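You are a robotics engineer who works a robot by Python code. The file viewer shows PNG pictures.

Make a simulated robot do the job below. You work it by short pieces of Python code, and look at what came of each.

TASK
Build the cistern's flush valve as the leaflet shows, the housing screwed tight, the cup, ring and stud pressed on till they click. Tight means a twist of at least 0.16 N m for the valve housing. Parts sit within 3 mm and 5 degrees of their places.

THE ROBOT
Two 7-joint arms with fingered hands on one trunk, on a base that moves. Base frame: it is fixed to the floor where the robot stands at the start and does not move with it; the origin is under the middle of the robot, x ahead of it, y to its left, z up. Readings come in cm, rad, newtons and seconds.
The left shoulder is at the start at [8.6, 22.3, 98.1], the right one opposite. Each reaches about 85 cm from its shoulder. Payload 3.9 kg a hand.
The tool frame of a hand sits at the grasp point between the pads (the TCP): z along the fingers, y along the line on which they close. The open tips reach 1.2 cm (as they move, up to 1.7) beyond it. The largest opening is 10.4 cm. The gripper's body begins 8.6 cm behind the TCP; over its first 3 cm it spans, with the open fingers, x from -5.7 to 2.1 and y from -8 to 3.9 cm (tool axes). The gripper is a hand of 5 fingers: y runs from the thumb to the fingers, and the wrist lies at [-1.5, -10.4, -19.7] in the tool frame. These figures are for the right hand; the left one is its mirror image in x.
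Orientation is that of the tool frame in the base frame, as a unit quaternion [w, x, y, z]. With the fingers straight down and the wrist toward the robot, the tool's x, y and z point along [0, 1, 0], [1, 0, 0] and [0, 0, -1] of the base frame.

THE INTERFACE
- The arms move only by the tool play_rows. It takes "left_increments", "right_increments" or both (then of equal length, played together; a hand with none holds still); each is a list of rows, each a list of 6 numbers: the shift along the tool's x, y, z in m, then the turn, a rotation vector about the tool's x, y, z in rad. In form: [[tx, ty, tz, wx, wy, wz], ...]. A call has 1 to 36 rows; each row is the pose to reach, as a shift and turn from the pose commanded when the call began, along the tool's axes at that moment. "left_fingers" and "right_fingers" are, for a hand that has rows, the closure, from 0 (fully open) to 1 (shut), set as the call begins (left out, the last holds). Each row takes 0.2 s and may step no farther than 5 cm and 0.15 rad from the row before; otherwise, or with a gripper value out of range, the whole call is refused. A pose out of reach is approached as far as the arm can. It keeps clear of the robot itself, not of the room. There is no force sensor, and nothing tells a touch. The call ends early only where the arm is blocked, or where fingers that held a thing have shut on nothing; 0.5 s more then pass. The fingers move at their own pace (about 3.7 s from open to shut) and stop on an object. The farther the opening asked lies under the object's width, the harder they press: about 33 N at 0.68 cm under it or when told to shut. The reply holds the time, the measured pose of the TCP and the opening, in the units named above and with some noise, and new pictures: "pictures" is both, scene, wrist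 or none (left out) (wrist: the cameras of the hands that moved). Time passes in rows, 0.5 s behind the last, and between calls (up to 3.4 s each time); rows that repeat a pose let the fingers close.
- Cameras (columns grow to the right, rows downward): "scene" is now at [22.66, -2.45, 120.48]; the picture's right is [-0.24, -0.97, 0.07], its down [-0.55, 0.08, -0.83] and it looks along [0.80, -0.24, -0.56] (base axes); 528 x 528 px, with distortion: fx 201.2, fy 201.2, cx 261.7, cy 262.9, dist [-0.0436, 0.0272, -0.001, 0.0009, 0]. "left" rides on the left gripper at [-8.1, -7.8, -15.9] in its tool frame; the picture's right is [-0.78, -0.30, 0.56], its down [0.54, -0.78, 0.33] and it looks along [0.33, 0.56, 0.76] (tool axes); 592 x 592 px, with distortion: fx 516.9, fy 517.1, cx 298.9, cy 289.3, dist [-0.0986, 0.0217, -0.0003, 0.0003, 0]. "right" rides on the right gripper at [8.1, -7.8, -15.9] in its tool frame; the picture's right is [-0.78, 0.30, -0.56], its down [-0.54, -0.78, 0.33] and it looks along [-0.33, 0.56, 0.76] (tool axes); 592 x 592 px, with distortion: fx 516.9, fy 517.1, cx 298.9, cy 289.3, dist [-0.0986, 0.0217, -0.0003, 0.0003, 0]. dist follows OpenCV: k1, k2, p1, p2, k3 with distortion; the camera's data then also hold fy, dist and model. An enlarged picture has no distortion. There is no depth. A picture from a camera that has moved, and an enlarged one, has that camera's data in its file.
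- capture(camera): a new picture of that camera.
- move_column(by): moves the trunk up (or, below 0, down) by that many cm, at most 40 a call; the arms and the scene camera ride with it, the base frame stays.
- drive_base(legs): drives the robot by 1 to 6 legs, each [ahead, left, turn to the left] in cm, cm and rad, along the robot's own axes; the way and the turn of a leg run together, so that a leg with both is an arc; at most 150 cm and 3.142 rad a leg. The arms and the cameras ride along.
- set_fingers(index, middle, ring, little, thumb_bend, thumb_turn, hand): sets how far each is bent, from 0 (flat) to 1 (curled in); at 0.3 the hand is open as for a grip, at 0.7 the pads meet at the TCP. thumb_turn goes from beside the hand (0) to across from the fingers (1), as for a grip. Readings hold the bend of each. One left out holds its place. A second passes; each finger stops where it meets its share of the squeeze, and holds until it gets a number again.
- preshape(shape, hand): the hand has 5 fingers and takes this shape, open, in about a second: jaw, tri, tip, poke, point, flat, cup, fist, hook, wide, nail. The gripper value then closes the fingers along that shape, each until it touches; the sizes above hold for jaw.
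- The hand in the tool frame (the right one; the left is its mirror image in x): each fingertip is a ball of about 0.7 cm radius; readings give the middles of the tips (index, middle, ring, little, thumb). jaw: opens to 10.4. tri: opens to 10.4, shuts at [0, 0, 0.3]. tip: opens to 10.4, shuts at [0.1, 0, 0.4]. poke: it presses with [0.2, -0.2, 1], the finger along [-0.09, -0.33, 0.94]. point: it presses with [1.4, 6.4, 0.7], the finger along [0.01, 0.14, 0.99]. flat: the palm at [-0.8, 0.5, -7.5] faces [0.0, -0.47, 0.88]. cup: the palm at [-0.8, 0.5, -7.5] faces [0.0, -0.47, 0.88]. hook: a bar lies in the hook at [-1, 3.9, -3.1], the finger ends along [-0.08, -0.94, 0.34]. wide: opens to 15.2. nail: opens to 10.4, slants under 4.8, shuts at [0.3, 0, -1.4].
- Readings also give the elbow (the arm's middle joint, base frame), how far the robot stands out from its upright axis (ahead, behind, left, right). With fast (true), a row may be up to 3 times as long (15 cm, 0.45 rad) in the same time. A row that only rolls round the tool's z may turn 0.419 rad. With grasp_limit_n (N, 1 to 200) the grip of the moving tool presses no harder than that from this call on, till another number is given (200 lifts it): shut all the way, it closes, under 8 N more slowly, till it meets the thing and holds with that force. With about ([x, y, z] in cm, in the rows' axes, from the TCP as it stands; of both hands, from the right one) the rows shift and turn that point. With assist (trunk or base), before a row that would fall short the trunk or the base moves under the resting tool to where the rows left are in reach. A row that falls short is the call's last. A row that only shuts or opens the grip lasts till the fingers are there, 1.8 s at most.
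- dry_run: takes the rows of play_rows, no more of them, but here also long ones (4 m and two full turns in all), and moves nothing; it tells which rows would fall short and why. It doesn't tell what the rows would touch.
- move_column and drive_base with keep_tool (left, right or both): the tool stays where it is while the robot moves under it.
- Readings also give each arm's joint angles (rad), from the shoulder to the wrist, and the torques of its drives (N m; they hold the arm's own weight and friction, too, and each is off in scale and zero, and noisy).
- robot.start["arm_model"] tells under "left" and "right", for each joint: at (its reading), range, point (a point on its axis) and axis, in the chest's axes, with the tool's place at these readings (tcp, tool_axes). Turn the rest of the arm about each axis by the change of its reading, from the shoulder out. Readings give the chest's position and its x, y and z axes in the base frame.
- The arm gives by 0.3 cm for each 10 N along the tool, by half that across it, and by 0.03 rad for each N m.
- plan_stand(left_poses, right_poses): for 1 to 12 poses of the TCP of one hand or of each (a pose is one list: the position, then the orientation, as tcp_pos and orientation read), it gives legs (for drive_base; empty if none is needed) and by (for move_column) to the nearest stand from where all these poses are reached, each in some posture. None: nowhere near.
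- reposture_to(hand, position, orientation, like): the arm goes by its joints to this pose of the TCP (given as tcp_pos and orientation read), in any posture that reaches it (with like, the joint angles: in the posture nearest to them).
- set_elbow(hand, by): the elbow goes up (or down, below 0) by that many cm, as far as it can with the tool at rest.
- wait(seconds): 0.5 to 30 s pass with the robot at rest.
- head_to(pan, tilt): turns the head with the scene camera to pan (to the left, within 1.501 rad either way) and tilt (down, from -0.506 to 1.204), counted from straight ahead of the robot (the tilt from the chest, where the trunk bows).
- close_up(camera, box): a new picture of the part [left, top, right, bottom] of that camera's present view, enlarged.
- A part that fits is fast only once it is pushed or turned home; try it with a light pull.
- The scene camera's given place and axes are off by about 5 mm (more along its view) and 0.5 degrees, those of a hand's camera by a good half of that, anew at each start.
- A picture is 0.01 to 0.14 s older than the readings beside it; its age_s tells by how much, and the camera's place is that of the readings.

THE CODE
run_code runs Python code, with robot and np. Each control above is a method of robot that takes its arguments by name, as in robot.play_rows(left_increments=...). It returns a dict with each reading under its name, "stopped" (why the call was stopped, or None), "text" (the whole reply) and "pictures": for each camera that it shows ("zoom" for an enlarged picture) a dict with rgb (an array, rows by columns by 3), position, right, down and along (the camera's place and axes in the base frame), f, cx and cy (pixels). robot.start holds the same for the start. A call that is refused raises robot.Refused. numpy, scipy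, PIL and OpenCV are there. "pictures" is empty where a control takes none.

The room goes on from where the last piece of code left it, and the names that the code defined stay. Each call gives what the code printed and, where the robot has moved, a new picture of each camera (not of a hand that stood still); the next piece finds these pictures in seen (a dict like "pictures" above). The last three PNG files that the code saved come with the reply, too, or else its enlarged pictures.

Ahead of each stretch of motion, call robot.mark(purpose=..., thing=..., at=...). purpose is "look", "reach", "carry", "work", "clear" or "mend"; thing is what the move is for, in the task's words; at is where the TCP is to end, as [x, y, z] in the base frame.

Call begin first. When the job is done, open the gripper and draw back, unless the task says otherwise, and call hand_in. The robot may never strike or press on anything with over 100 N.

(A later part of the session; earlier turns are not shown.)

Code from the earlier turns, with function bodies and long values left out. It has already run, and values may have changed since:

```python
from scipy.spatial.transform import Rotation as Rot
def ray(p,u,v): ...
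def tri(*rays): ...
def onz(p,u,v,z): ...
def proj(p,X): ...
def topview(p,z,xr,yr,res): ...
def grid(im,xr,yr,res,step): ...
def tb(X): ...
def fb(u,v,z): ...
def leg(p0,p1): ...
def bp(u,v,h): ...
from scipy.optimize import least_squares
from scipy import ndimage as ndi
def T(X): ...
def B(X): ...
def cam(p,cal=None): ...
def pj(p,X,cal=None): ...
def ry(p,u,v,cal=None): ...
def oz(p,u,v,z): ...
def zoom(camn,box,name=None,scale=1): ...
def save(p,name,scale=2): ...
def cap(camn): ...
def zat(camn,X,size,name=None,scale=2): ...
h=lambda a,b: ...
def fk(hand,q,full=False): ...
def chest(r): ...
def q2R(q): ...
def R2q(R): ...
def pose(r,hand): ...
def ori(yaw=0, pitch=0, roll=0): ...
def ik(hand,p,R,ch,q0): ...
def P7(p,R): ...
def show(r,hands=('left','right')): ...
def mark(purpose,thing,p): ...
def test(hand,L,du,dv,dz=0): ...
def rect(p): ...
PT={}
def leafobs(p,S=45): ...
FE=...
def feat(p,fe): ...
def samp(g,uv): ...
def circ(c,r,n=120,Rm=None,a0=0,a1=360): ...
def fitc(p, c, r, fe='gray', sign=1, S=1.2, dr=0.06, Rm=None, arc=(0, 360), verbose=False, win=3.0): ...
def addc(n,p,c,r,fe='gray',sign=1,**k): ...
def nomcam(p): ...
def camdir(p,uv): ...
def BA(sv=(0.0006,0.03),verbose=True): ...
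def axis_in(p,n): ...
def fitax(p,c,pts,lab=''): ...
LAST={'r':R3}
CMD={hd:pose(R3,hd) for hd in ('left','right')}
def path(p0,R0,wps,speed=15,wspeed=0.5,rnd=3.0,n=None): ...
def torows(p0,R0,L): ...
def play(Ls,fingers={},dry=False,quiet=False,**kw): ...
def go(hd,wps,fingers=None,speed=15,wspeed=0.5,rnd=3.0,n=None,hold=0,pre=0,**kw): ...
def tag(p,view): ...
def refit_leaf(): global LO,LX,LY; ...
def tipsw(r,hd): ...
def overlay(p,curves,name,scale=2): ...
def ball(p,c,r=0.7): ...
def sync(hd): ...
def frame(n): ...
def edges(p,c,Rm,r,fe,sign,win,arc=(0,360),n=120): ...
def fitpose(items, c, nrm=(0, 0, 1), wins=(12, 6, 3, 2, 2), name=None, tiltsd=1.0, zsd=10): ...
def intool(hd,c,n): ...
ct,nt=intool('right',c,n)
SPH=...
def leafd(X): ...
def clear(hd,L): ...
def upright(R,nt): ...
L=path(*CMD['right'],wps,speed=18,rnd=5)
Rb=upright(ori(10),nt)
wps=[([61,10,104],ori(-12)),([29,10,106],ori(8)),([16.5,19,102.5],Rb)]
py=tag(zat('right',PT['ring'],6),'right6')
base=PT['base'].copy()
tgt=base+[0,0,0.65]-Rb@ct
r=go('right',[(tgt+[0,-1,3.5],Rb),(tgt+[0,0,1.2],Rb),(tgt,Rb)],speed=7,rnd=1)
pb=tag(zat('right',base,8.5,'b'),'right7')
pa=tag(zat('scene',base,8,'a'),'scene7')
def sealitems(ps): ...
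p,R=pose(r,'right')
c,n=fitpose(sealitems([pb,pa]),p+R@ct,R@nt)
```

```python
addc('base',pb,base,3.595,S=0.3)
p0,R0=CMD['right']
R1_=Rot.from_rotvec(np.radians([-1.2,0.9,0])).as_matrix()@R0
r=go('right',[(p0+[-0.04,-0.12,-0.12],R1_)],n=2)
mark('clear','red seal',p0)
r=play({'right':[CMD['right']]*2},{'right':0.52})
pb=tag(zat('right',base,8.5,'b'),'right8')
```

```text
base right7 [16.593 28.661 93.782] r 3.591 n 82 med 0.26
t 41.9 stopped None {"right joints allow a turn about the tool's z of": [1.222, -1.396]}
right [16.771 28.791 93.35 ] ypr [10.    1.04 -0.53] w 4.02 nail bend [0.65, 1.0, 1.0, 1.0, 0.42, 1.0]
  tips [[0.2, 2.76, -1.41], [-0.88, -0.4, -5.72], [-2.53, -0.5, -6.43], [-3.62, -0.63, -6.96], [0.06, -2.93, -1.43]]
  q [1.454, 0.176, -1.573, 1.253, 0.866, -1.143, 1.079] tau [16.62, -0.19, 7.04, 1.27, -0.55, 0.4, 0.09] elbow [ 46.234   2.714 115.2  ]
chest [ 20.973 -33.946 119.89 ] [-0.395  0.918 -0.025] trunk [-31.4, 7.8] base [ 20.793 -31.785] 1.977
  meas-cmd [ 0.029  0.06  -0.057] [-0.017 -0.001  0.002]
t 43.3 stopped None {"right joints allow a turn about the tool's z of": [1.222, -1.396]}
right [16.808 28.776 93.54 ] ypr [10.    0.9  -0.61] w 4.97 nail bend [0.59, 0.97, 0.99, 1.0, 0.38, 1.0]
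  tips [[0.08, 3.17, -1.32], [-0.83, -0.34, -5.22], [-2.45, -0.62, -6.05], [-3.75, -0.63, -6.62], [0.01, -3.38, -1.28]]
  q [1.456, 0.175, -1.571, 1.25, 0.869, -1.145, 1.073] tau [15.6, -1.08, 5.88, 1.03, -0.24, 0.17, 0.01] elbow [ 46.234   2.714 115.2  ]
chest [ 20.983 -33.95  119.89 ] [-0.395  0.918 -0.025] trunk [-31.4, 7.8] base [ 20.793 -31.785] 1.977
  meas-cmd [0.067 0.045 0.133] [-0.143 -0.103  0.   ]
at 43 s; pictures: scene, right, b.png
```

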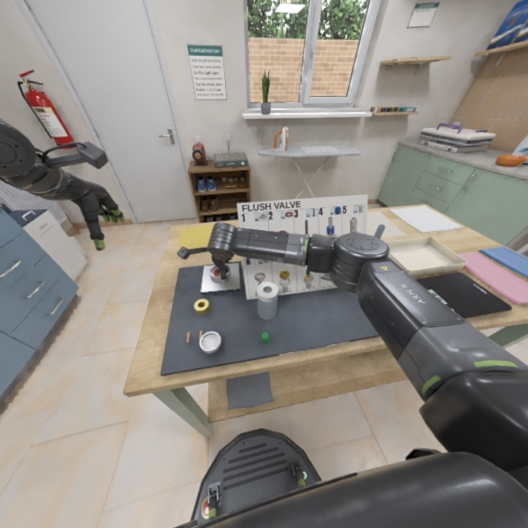

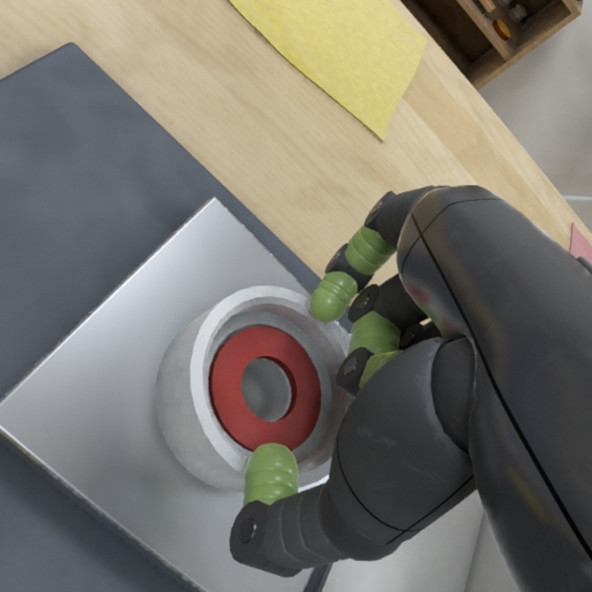

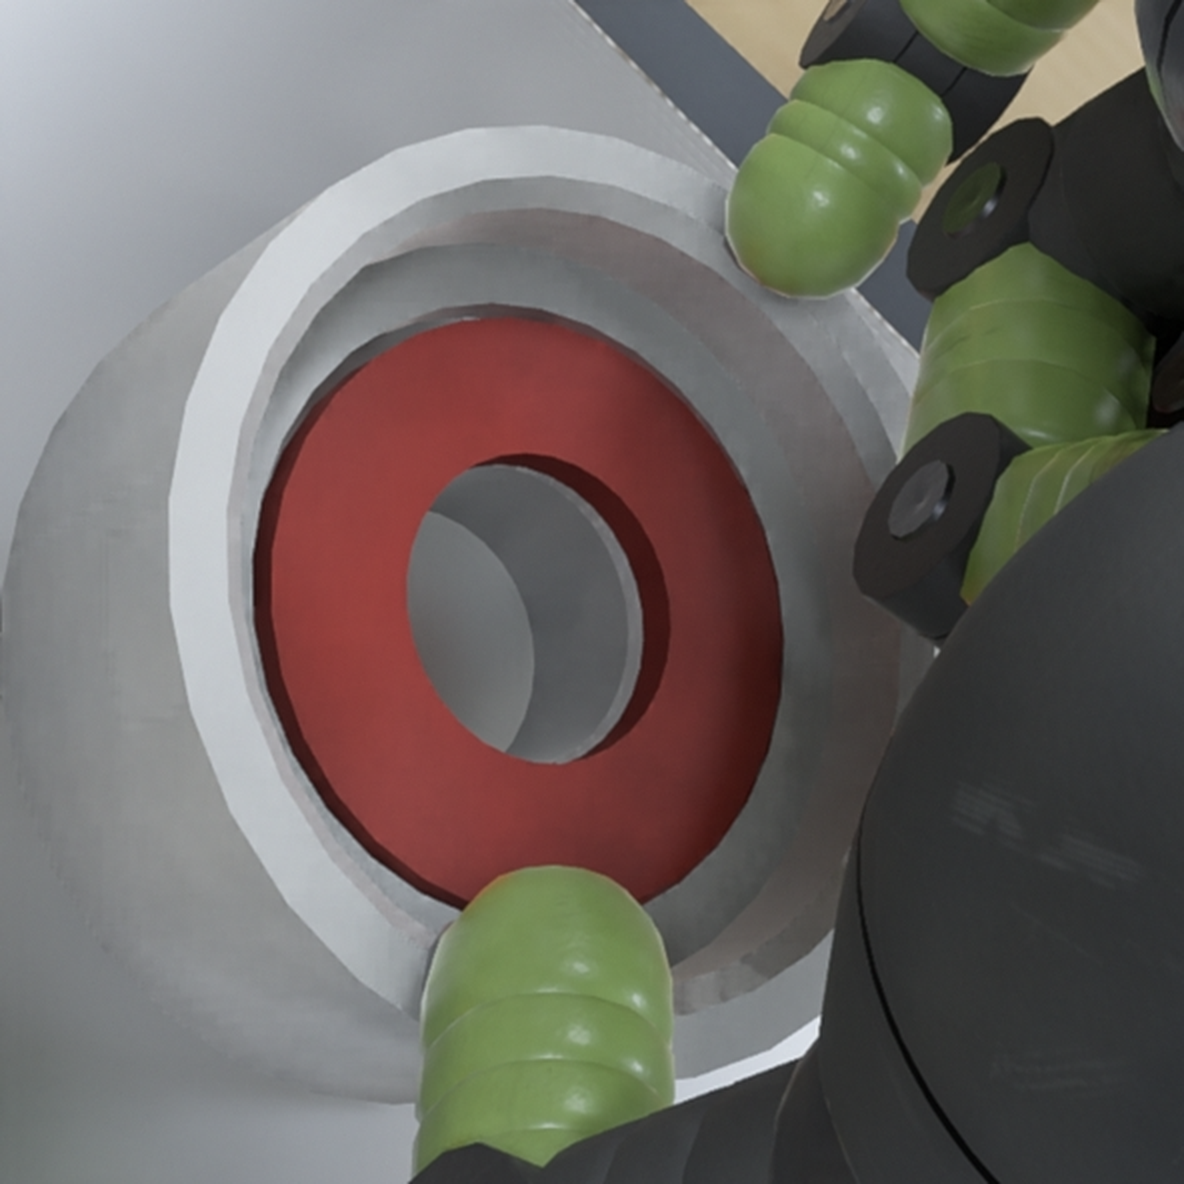

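```python
pa=tag(zat('scene',base,8),'scene8')
i=fitc(pb,base,3.595,S=0.3,verbose=True)
c,n=fitpose([it for p in (pb,pa) for it in ((p,0,2.335,'rg',1,'far'),(p,0,1.2,'rg',-1,(-70,70)),(p,-.4,1.2,'rg',-1,(115,245)))],base+[0,0,-1.12],name='ba')
print(c-base)
```

```text
right8 [16.778 28.861 93.782] r 3.667 n 48 med 0.80
fit [16.649 28.708 93.007] tilt deg [-0.409 -0.041] ['42/50', '46/46', '43/43', '3/4', '3/6', '23/23']
[ 0.041 -0.005 -0.775]
at 43 s; pictures: b.png, a.png
```

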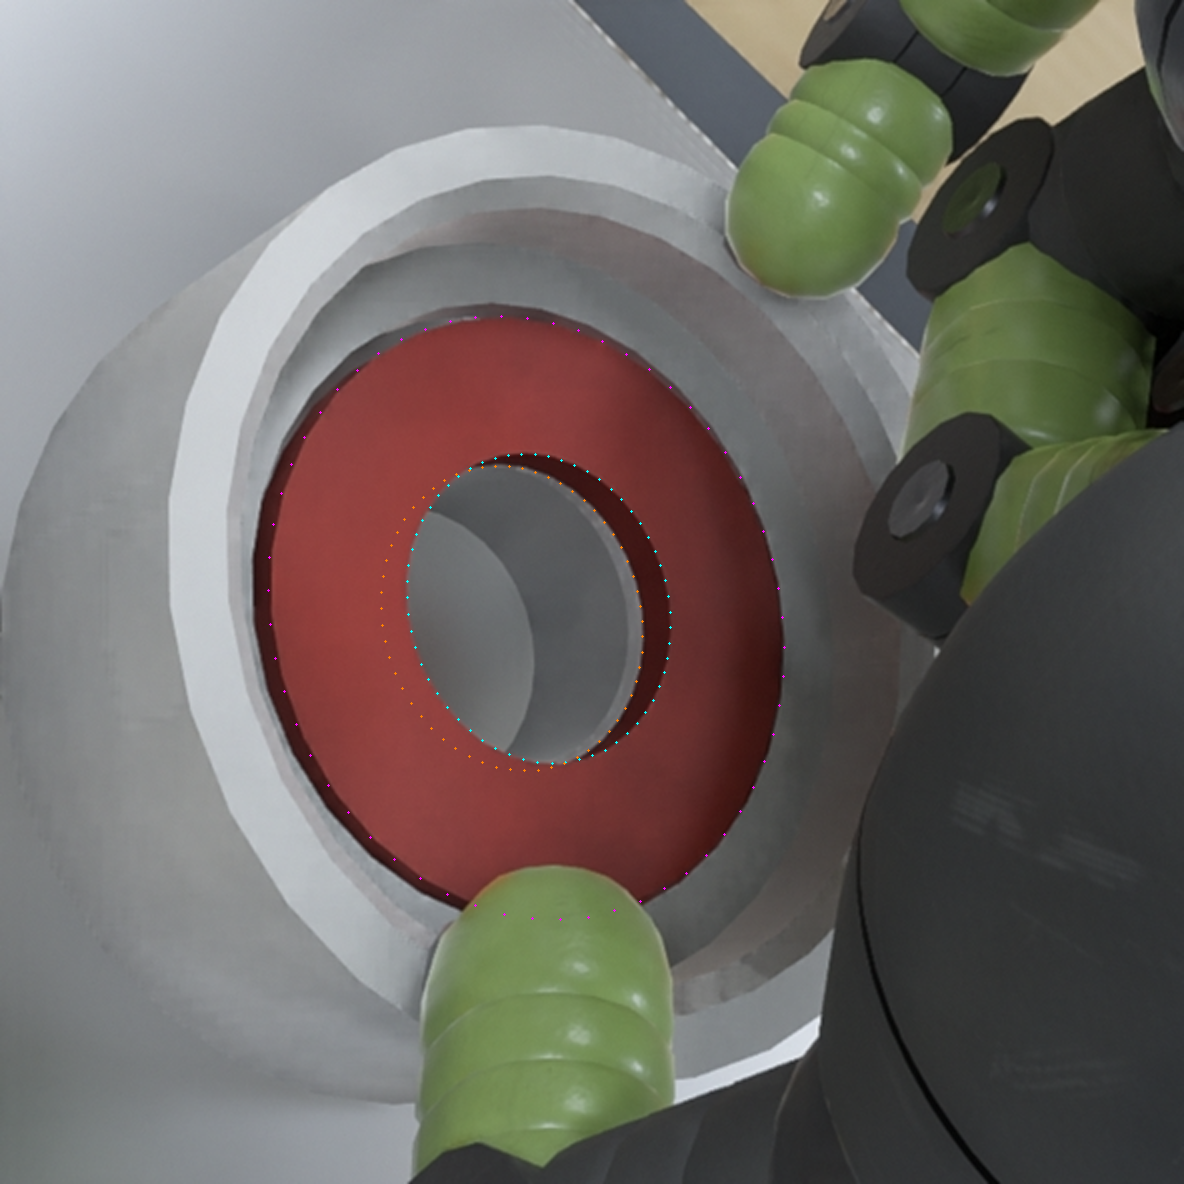

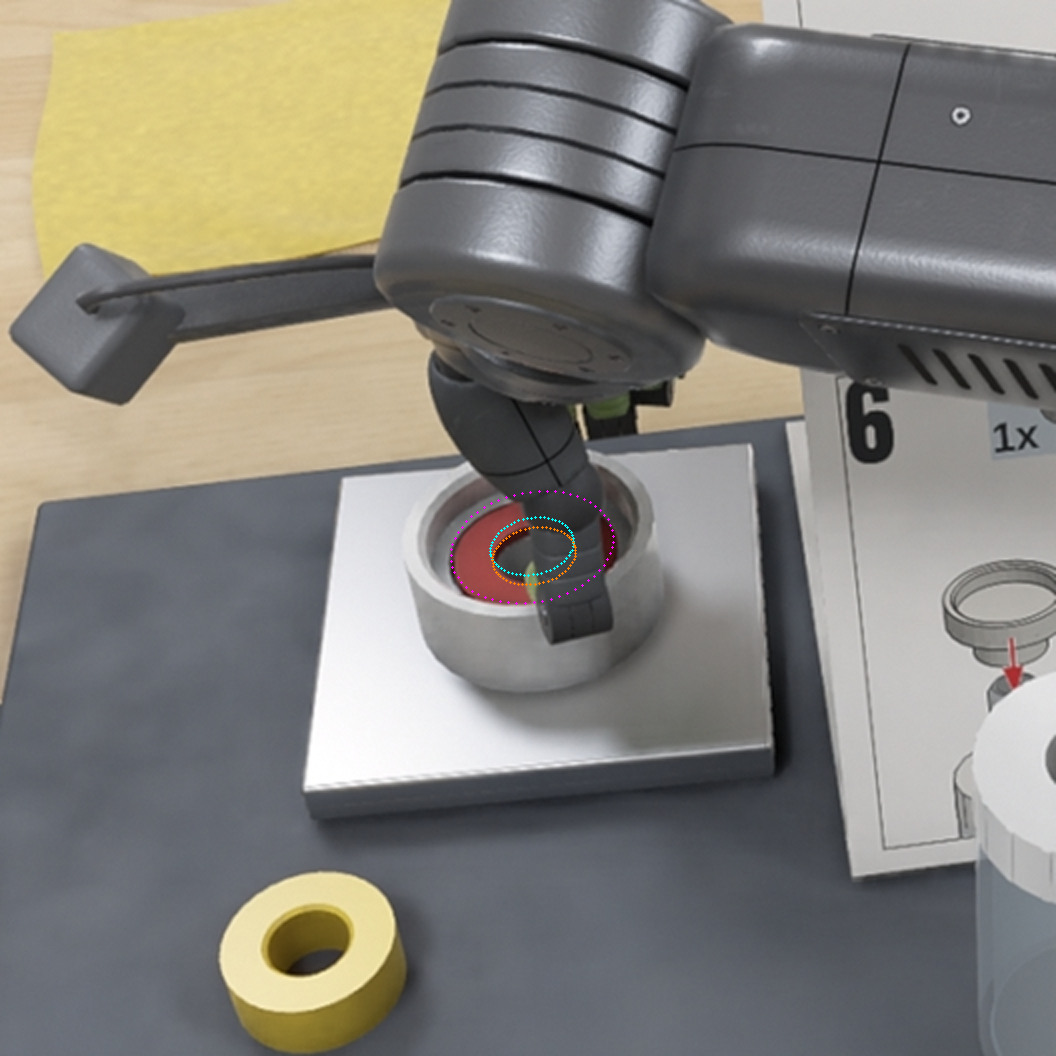

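```python
def baseitems(ps): return [it for p in ps for it in ((p,0,3.595,'gray',1,'all'),(p,0,3.168,'gray',-1,'all'))]
cb,nb=fitpose(baseitems([pb,pa]),base,tiltsd=0.001)
for p,nm in ((pb,'b'),(pa,'a')):
    overlay(p,[circ(cb+[0,0,dz],r_,90) for dz,r_ in ((0,3.595),(-1.1,2.97),(-1.1,2.44),(-1.63,1.224),(-3.1,1.21))],nm)
for p in (pb,pa):
  for z in (-1.12,-0.75):
    fitpose([(p,0,2.335,'rg',1,'far'),(p,0,1.2,'red',-1,'all'),(p,-.4,1.2,'rg',-1,(115,245)),(p,0,2.335,'red',1,'near')],base+[0,0,z],zsd=0.001,tiltsd=0.001)
pz=zoom('right',[200,315,330,445],'c',2)
```

```text
fit [16.689 28.842 93.833] tilt deg [-0.006  0.009] ['58/60', '75/77', '24/42', '34/63']
fit [16.679 28.758 92.932] tilt deg [-0.421 -0.004] ['49/50', '110/120', '42/43', '42/42']
fit [16.642 28.703 93.032] tilt deg [0.002 0.488] ['43/50', '111/118', '43/43', '37/42']
fit [16.686 28.757 92.662] tilt deg [ 0.003 -0.005] ['28/29', '59/65', '10/12', '11/16']
fit [16.641 28.671 93.032] tilt deg [ 0.    -0.003] ['3/3', '14/21', '23/23', '16/29']
at 43 s; pictures: b.png, a.png, c.png
```

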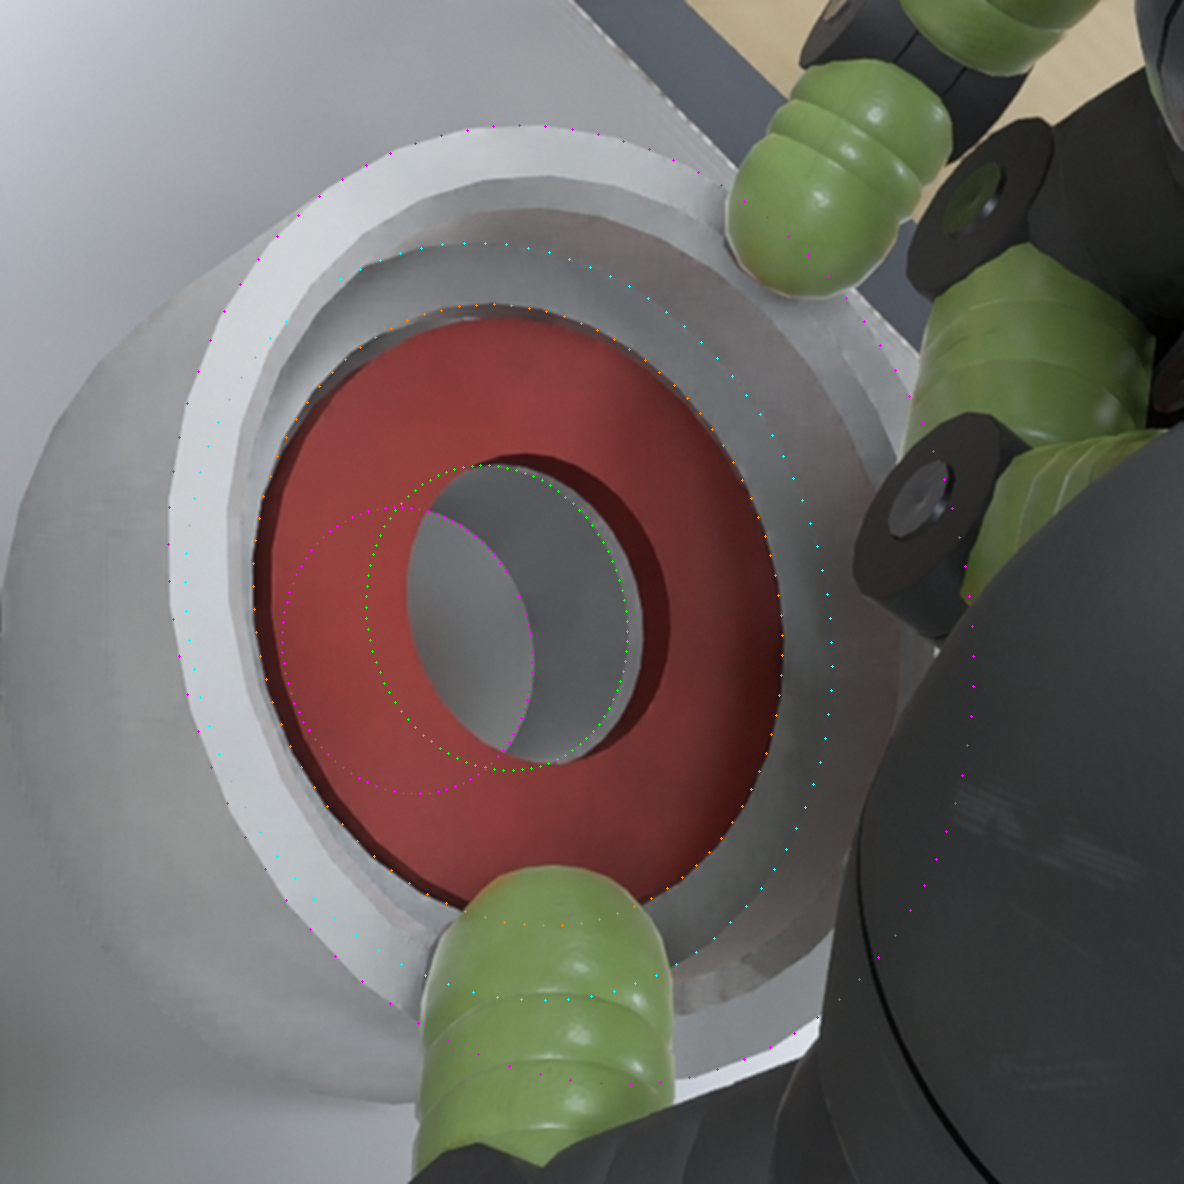

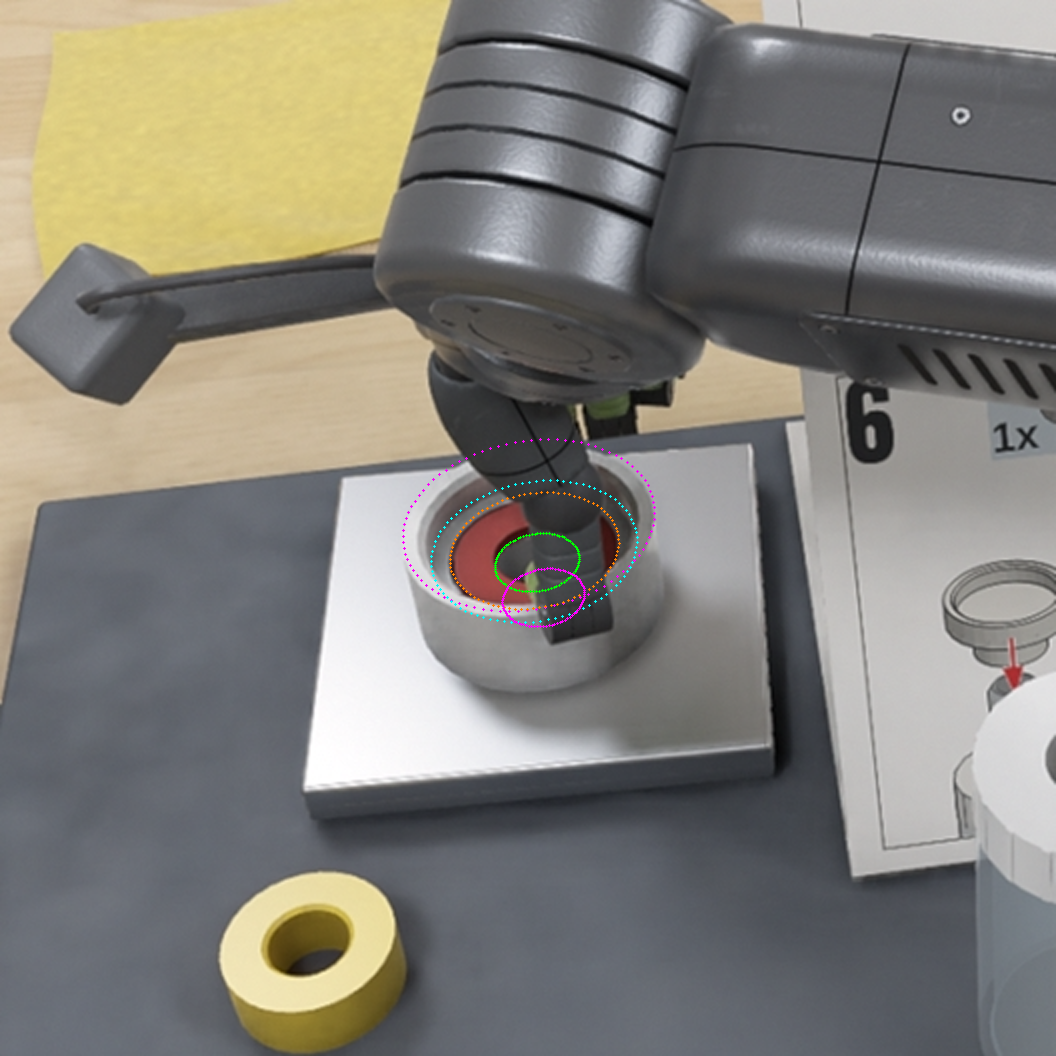

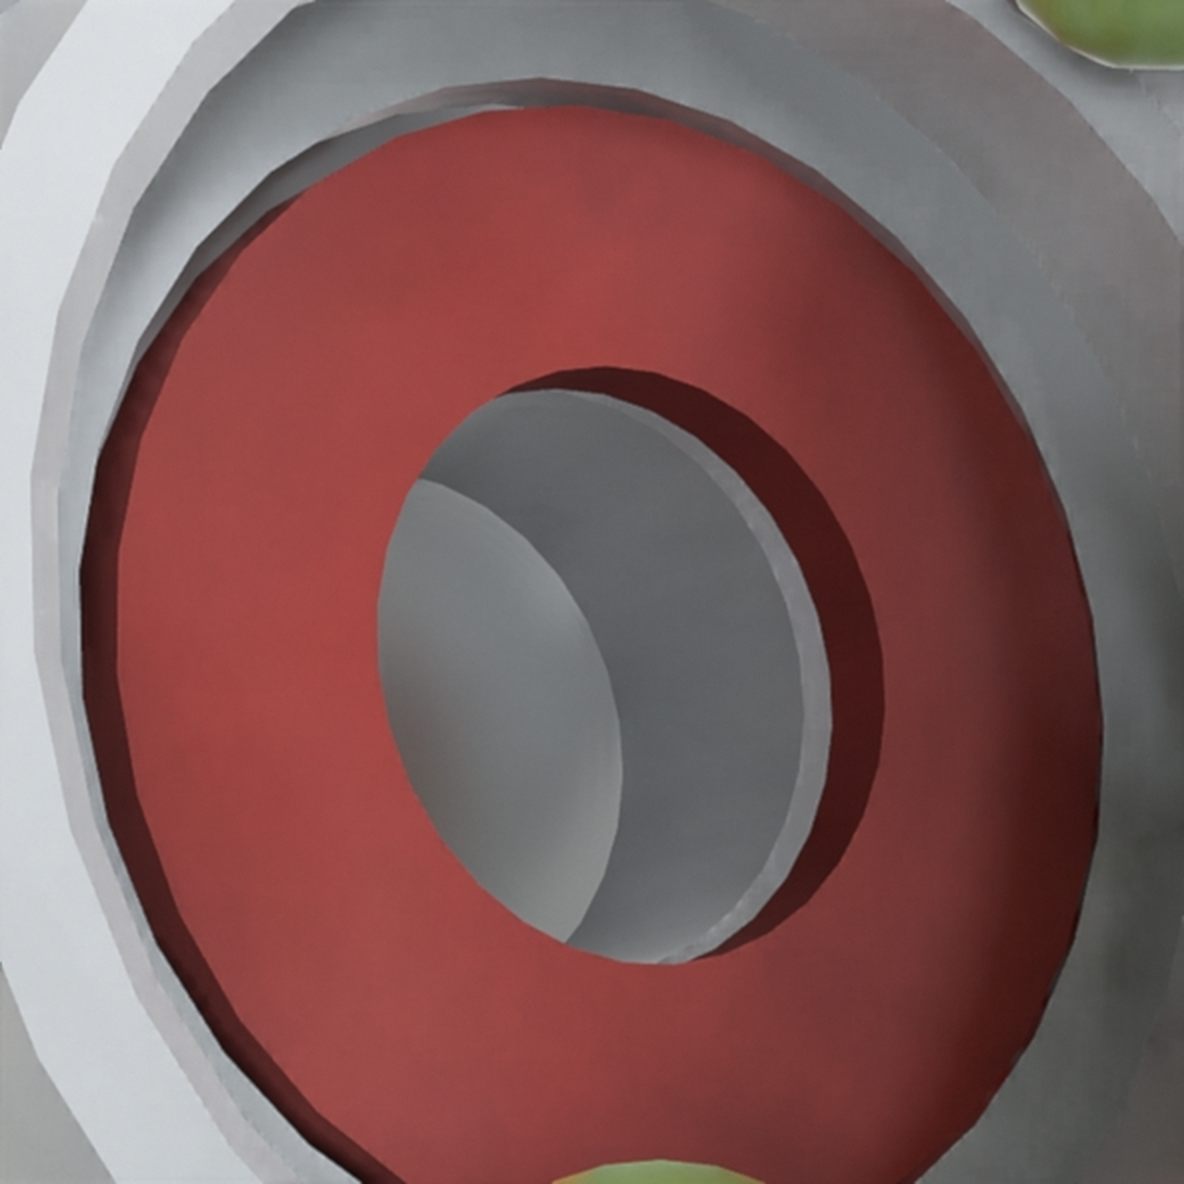

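```python
sync('right'); tube=np.r_[(PT['tubetop'][:2]+PT['flange'][:2])/2,PT['tubetop'][2]]
wps=[([16.8,27.5,99],ori(8)),([19,17,108],ori(5)),([45,14,111],ori(-10)),([71,19,111],ori(-25)),(tube+[0,0,4.0],ori(-25))]
L=path(*CMD['right'],wps,speed=20,rnd=5); clear('right',L); print(len(L))
mark('reach','grey tube of the flush valve',tube-[0,0,1.5])
r=play({'right':L})
r=robot.preshape(shape='tri',hand='right'); LAST['r']=r; show(r,['right'])
pb=tag(zat('right',tube,5,'b'),'right9'); pf=tag(zat('right',PT['flange'],6),'right9')
pa=tag(zat('scene',base+[-2,-4,-2],8,'a'),'scene9')
fitc(pa,base,3.595,S=0.5,verbose=True); fitc(pa,PT['ring'],2.2,'red',S=0.5,verbose=True)
addc('tubetop',pb,PT['tubetop'],0.79,'blue',sign=-1,S=0.5); addc('flange',pf,PT['flange'],2.28,'blue',S=0.5)
pl=tag(zoom('right',[0,0,300,300]),'right9'); pl2=tag(zoom('right',[0,290,300,590]),'right9'); print(leafobs(pl),leafobs(pl2))
```

```text
leaflet clearance (cm,row,sphere) (np.float64(1.5), 1, 5)
27
t 49.8 stopped None {"right joints allow a turn about the tool's z of": [1.222, -0.873]}
right [ 73.371  28.824 109.57 ] ypr [-25.12   0.11   0.12] w 4.96 nail bend [0.59, 0.93, 0.95, 0.96, 0.38, 1.0]
  tips [[0.08, 3.17, -1.32], [-0.86, -0.44, -4.65], [-2.53, -0.75, -5.54], [-3.56, -0.8, -6.23], [0.01, -3.38, -1.28]]
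  q [1.651, 1.045, -1.33, 1.096, 1.152, -1.269, 0.508] tau [12.98, -0.39, 6.26, 1.36, -0.35, 0.46, 0.08] elbow [ 69.972 -10.991 121.42 ]
chest [ 21.2   -33.972 119.96 ] [-0.395  0.918 -0.024] trunk [-31.4, 7.8] base [ 20.793 -31.785] 1.977
  meas-cmd [-0.166  0.029 -0.12 ] [ 0.151  0.06  -0.122]
t 50.7 stopped None {}
right [ 73.405  28.799 109.57 ] ypr [-25.12   0.11   0.12] w 9.98 tri bend [0.32, 0.35, 0.95, 0.96, 0.31, 0.97]
  tips [[0.65, 5.43, 0.34], [-0.87, 5.38, 0.43], [-2.53, -0.75, -5.54], [-3.56, -0.8, -6.23], [0.03, -5.84, 0.18]]
  q [1.651, 1.045, -1.33, 1.096, 1.152, -1.269, 0.508] tau [13.33, -0.89, 6.34, 1.28, -0.29, 0.52, 0.05] elbow [ 69.972 -10.991 121.42 ]
chest [ 21.204 -33.963 119.96 ] [-0.395  0.918 -0.024] trunk [-31.4, 7.8] base [ 20.793 -31.785] 1.977
scene9 [16.627 28.721 93.782] r 3.592 n 156 med 0.08
scene9 [10.406 17.196 90.902] r 2.205 n 160 med 0.05
tubetop right9 [ 73.588  28.806 105.69 ] r 0.799 n 150 med 0.35
flange right9 [73.535 28.76  91.184] r 2.292 n 110 med 0.46
0 0
at 51 s; pictures: scene, right, b.png, a.png
```

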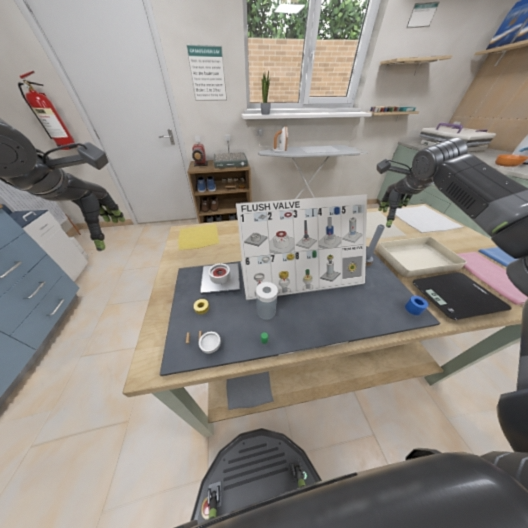

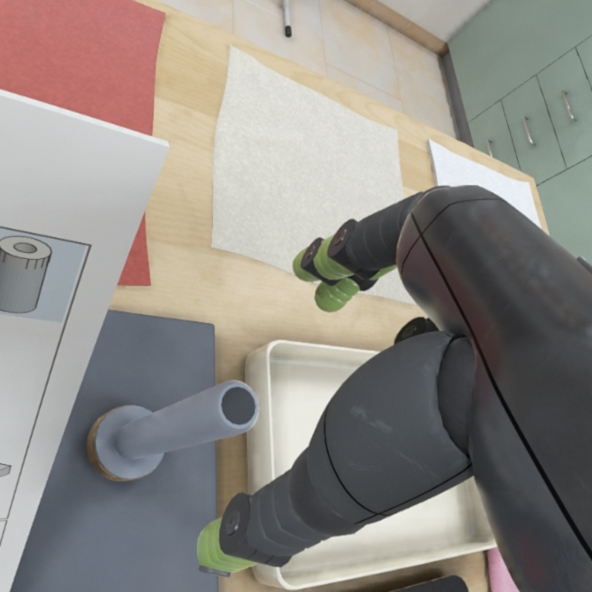

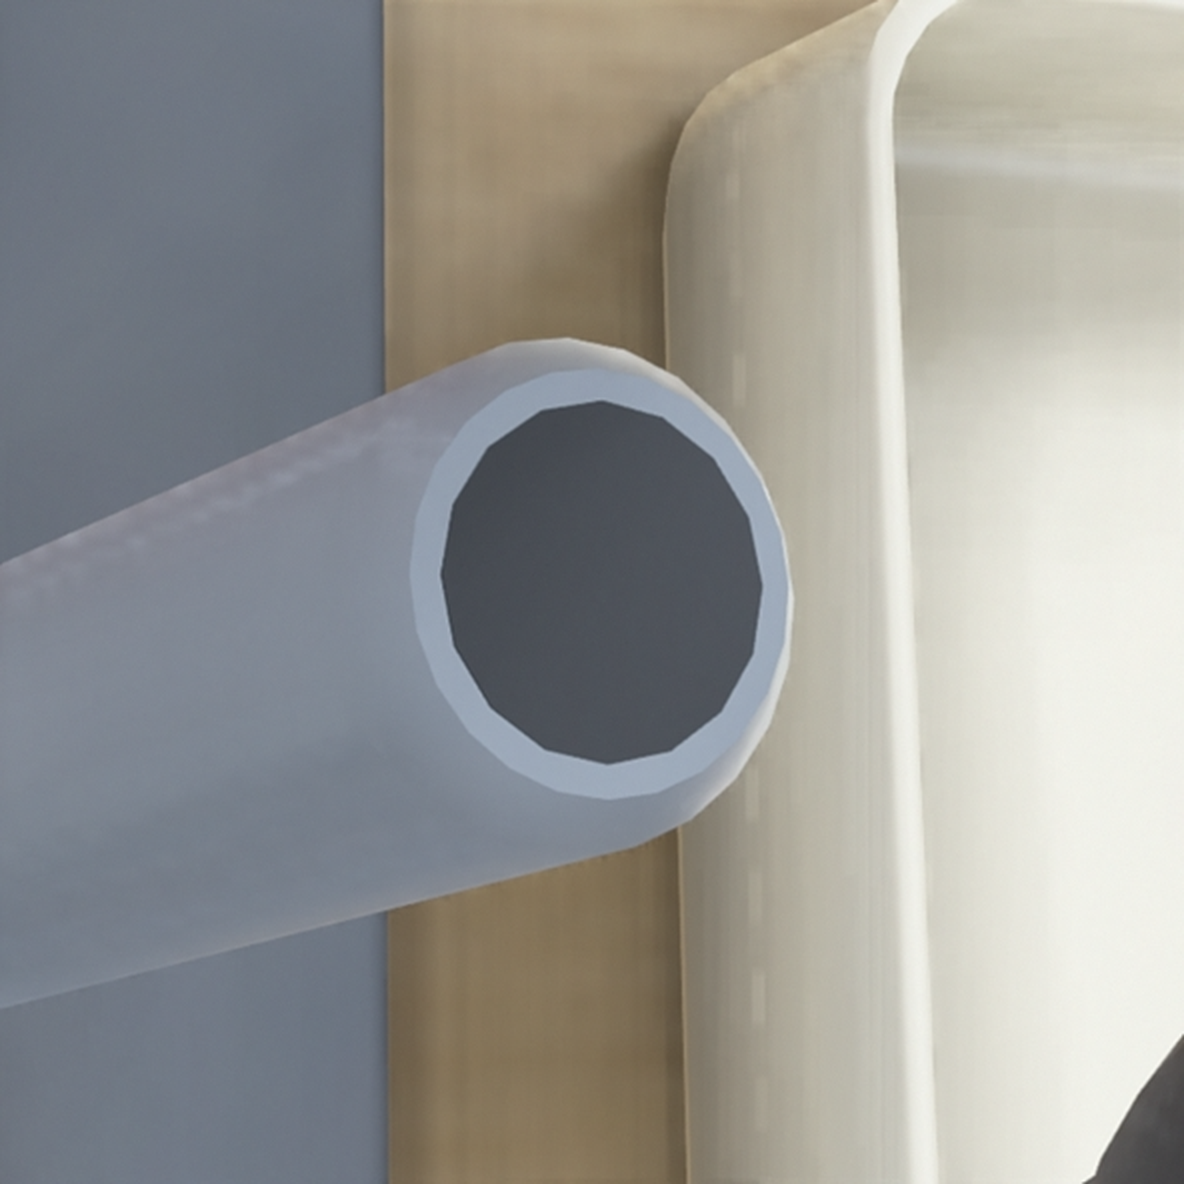

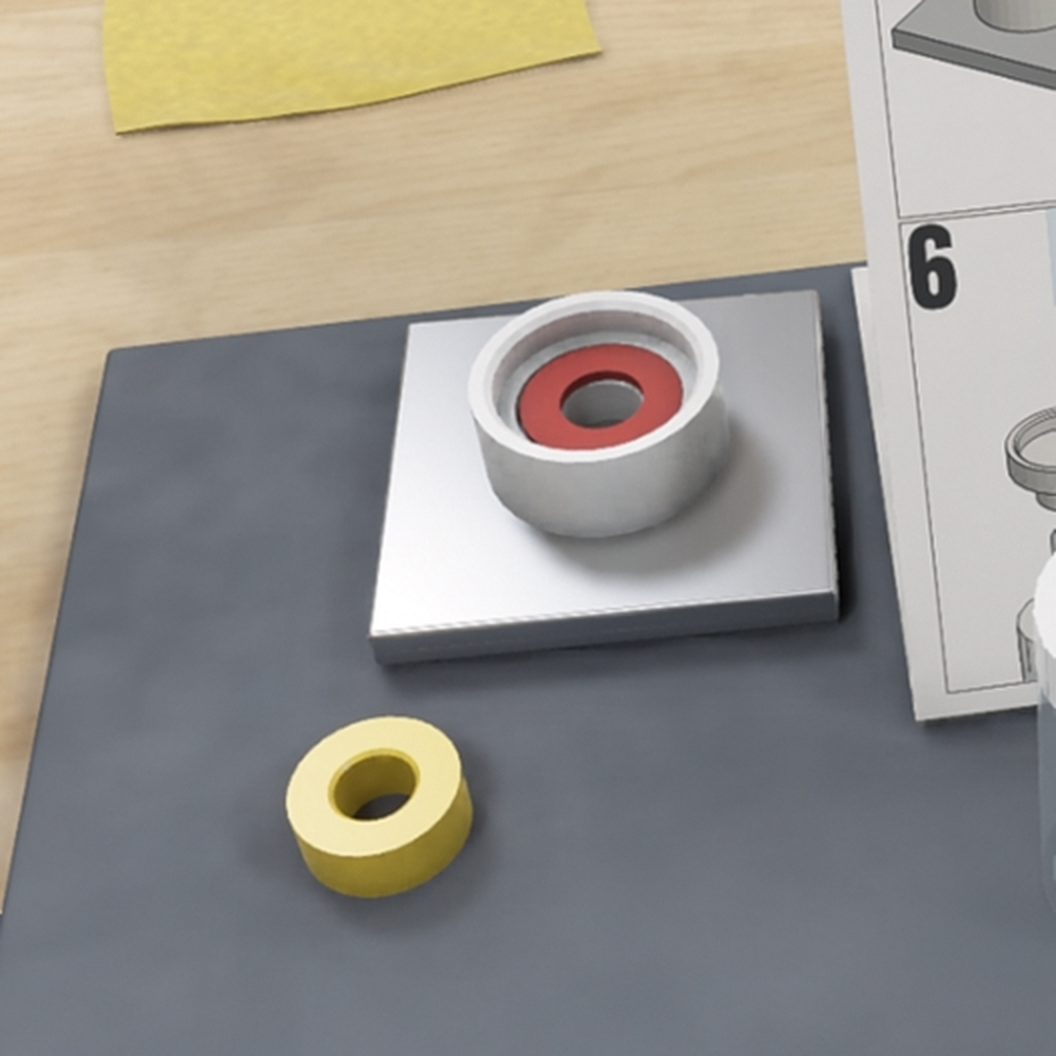

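```python
BA(verbose=False); base=PT['base'].copy()
tube=np.r_[(PT['tubetop'][:2]*.7+PT['flange'][:2]*.3),PT['tubetop'][2]]
sync('right'); Rg=ori(-25)
r=go('right',[(tube+[0,0,-1.6]-Rg@np.array([-0.05,0,0]),Rg)],fingers=0.66,n=9,grasp_limit_n=12)
print(tipsw(r,'right')[[0,1,4]]-tube)
pb=zat('right',tube-[0,0,1.5],7,'b')
```

```text
scene [-0.156 -0.143 -0.013] [-0.147  0.157 -0.249] sd [0.045 0.057 0.048] [0.101 0.106 0.108]
left [ 0.115 -0.052 -0.132] [-0.048 -0.174 -0.014] sd [0.218 0.23  0.133] [0.172 0.181 0.163]
right [ 0.179  0.18  -0.391] [0.234 0.166 0.654] sd [0.062 0.064 0.054] [0.121 0.091 0.127]
stands [-0.167  0.046 -0.001  0.059  0.     0.   ] rms 0.24667607208388911
base [16.648 28.685 93.758] sd [0.115 0.095 0.145] r 3.595 [0.4 0.3 0.7 0.3 0.3 0.4 0.1]
ring [10.44  17.14  90.879] sd [0.108 0.089 0.145] r 2.202 [0.8 0.3 0.1 0.6 1.1 1.1 0.4]
cup [13.438  4.171 91.891] sd [0.099 0.081 0.144] r 2.704 [0.3 0.1 0.2 0.3 0.5]
stud [27.841  3.291 91.992] sd [0.1   0.085 0.156] r 0.860 [0.1 0.5 0.3]
hous [30.114 12.483 99.468] sd [0.107 0.084 0.144] r 2.928 [0.4 0.6 0.4 0.3]
seal [69.113 12.499 89.529] sd [0.105 0.089 0.148] r 2.357 [0.6 0.2 0.6 0.8 0.5 0.6 0.2]
float [76.07   5.229 92.907] sd [0.112 0.085 0.15 ] r 2.288 [0.3 0.6 0.3 0.4]
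flange [73.549 28.72  91.13 ] sd [0.108 0.106 0.152] r 2.291 [0.5 0.3 1.1 0.5 0.2]
tubetop [ 73.566  28.763 105.713] sd [0.112 0.102 0.145] r 0.795 [1.  0.5 0.2]
t 52.9 stopped None {"right joints allow a turn about the tool's z of": [1.396, -1.047]}
right [ 73.533  28.608 103.94 ] ypr [-25.12   0.11   0.12] w 3.53 tri bend [0.56, 0.57, 0.95, 0.96, 0.56, 1.0]
  tips [[0.83, 2.4, 0.44], [-0.97, 2.52, 0.27], [-2.47, -0.69, -5.54], [-3.7, -0.8, -6.17], [0.0, -2.54, 0.31]]
  q [1.56, 1.086, -1.382, 1.148, 1.157, -1.148, 0.571] tau [12.69, 0.73, 6.69, 1.27, -0.32, 0.57, 0.08] elbow [ 70.999 -11.736 119.7  ]
chest [ 21.204 -33.963 119.92 ] [-0.395  0.918 -0.025] trunk [-31.4, 7.8] base [ 20.793 -31.785] 1.977
  meas-cmd [ 0.017 -0.163 -0.173] [ 0.151  0.06  -0.122]
[[ 0.239  2.384 -2.206]
 [ 1.92   1.728 -2.04 ]
 [-1.107 -2.441 -2.088]]
at 53 s; pictures: scene, right, b.png
```

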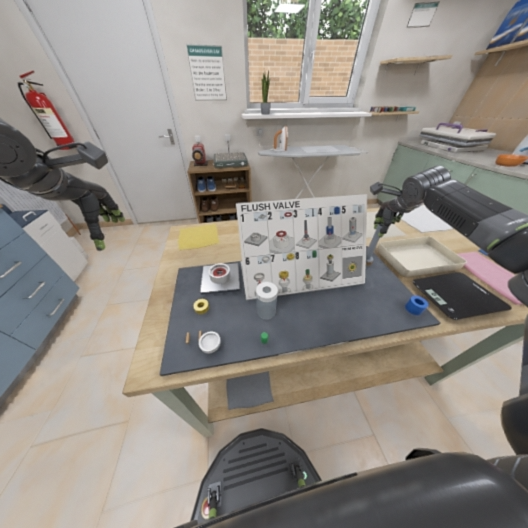

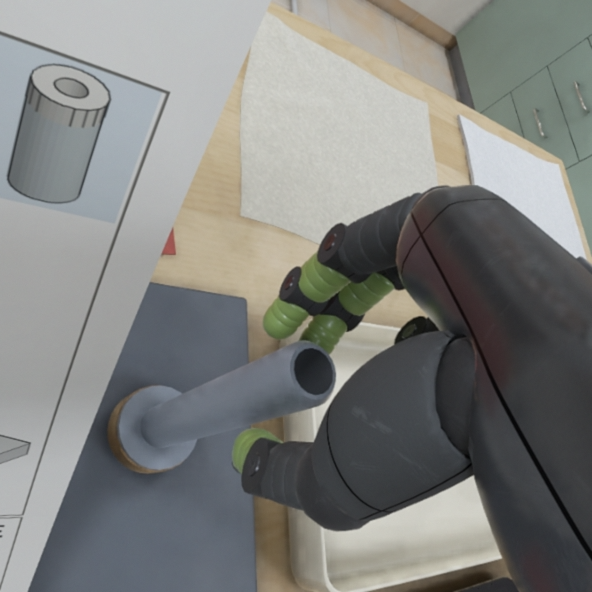

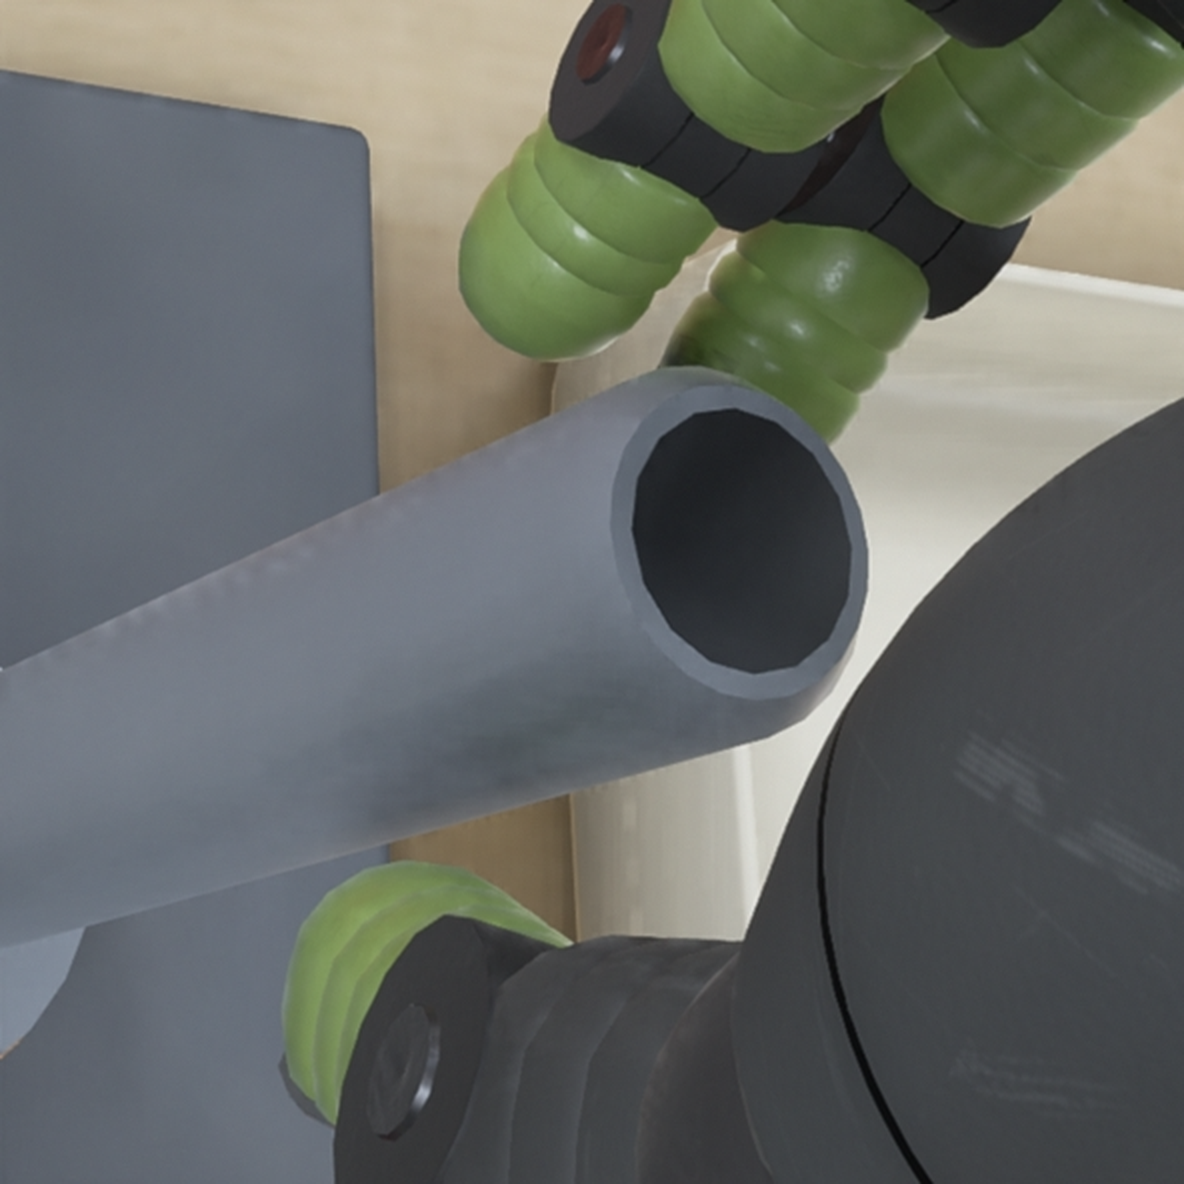

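```python
r=play({'right':[CMD['right']]},{'right':1.0},grasp_limit_n=12)
def tubefit(ps,top,n,name=None,**k):
    it=[]
    for p in ps: it+=[(p,0,0.795,'blue',-1,'all'),(p,-14.58,2.29,'blue',1,'all')]
    return fitpose(it,top,n,name=name,**k)
pb=zoom('right',[90,280,360,550]); c,n=tubefit([pb],tube,[0,0,1],name='b',zsd=0.02)
```

```text
t 54.7 stopped None {"right joints allow a turn about the tool's z of": [1.396, -1.047]}
right [ 73.514  28.616 103.97 ] ypr [-25.12   0.11   0.12] w 1.62 tri bend [0.64, 0.65, 0.98, 0.99, 0.63, 1.0]
  tips [[0.94, 1.48, 0.41], [-0.93, 1.45, 0.41], [-2.43, -0.67, -5.98], [-3.54, -0.74, -6.58], [-0.03, -1.61, 0.28]]
  q [1.56, 1.086, -1.382, 1.148, 1.157, -1.148, 0.569] tau [12.81, 0.83, 6.61, 0.88, -0.3, 0.54, 0.04] elbow [ 70.999 -11.736 119.7  ]
chest [ 21.2   -33.972 119.92 ] [-0.395  0.918 -0.025] trunk [-31.4, 7.8] base [ 20.793 -31.785] 1.977
  meas-cmd [-0.001 -0.156 -0.143] [ 0.151  0.06  -0.122]
fit [ 73.651  28.725 105.709] tilt deg [-0.133  0.292] ['120/120', '93/97']
at 55 s; pictures: scene, right, b.png
```

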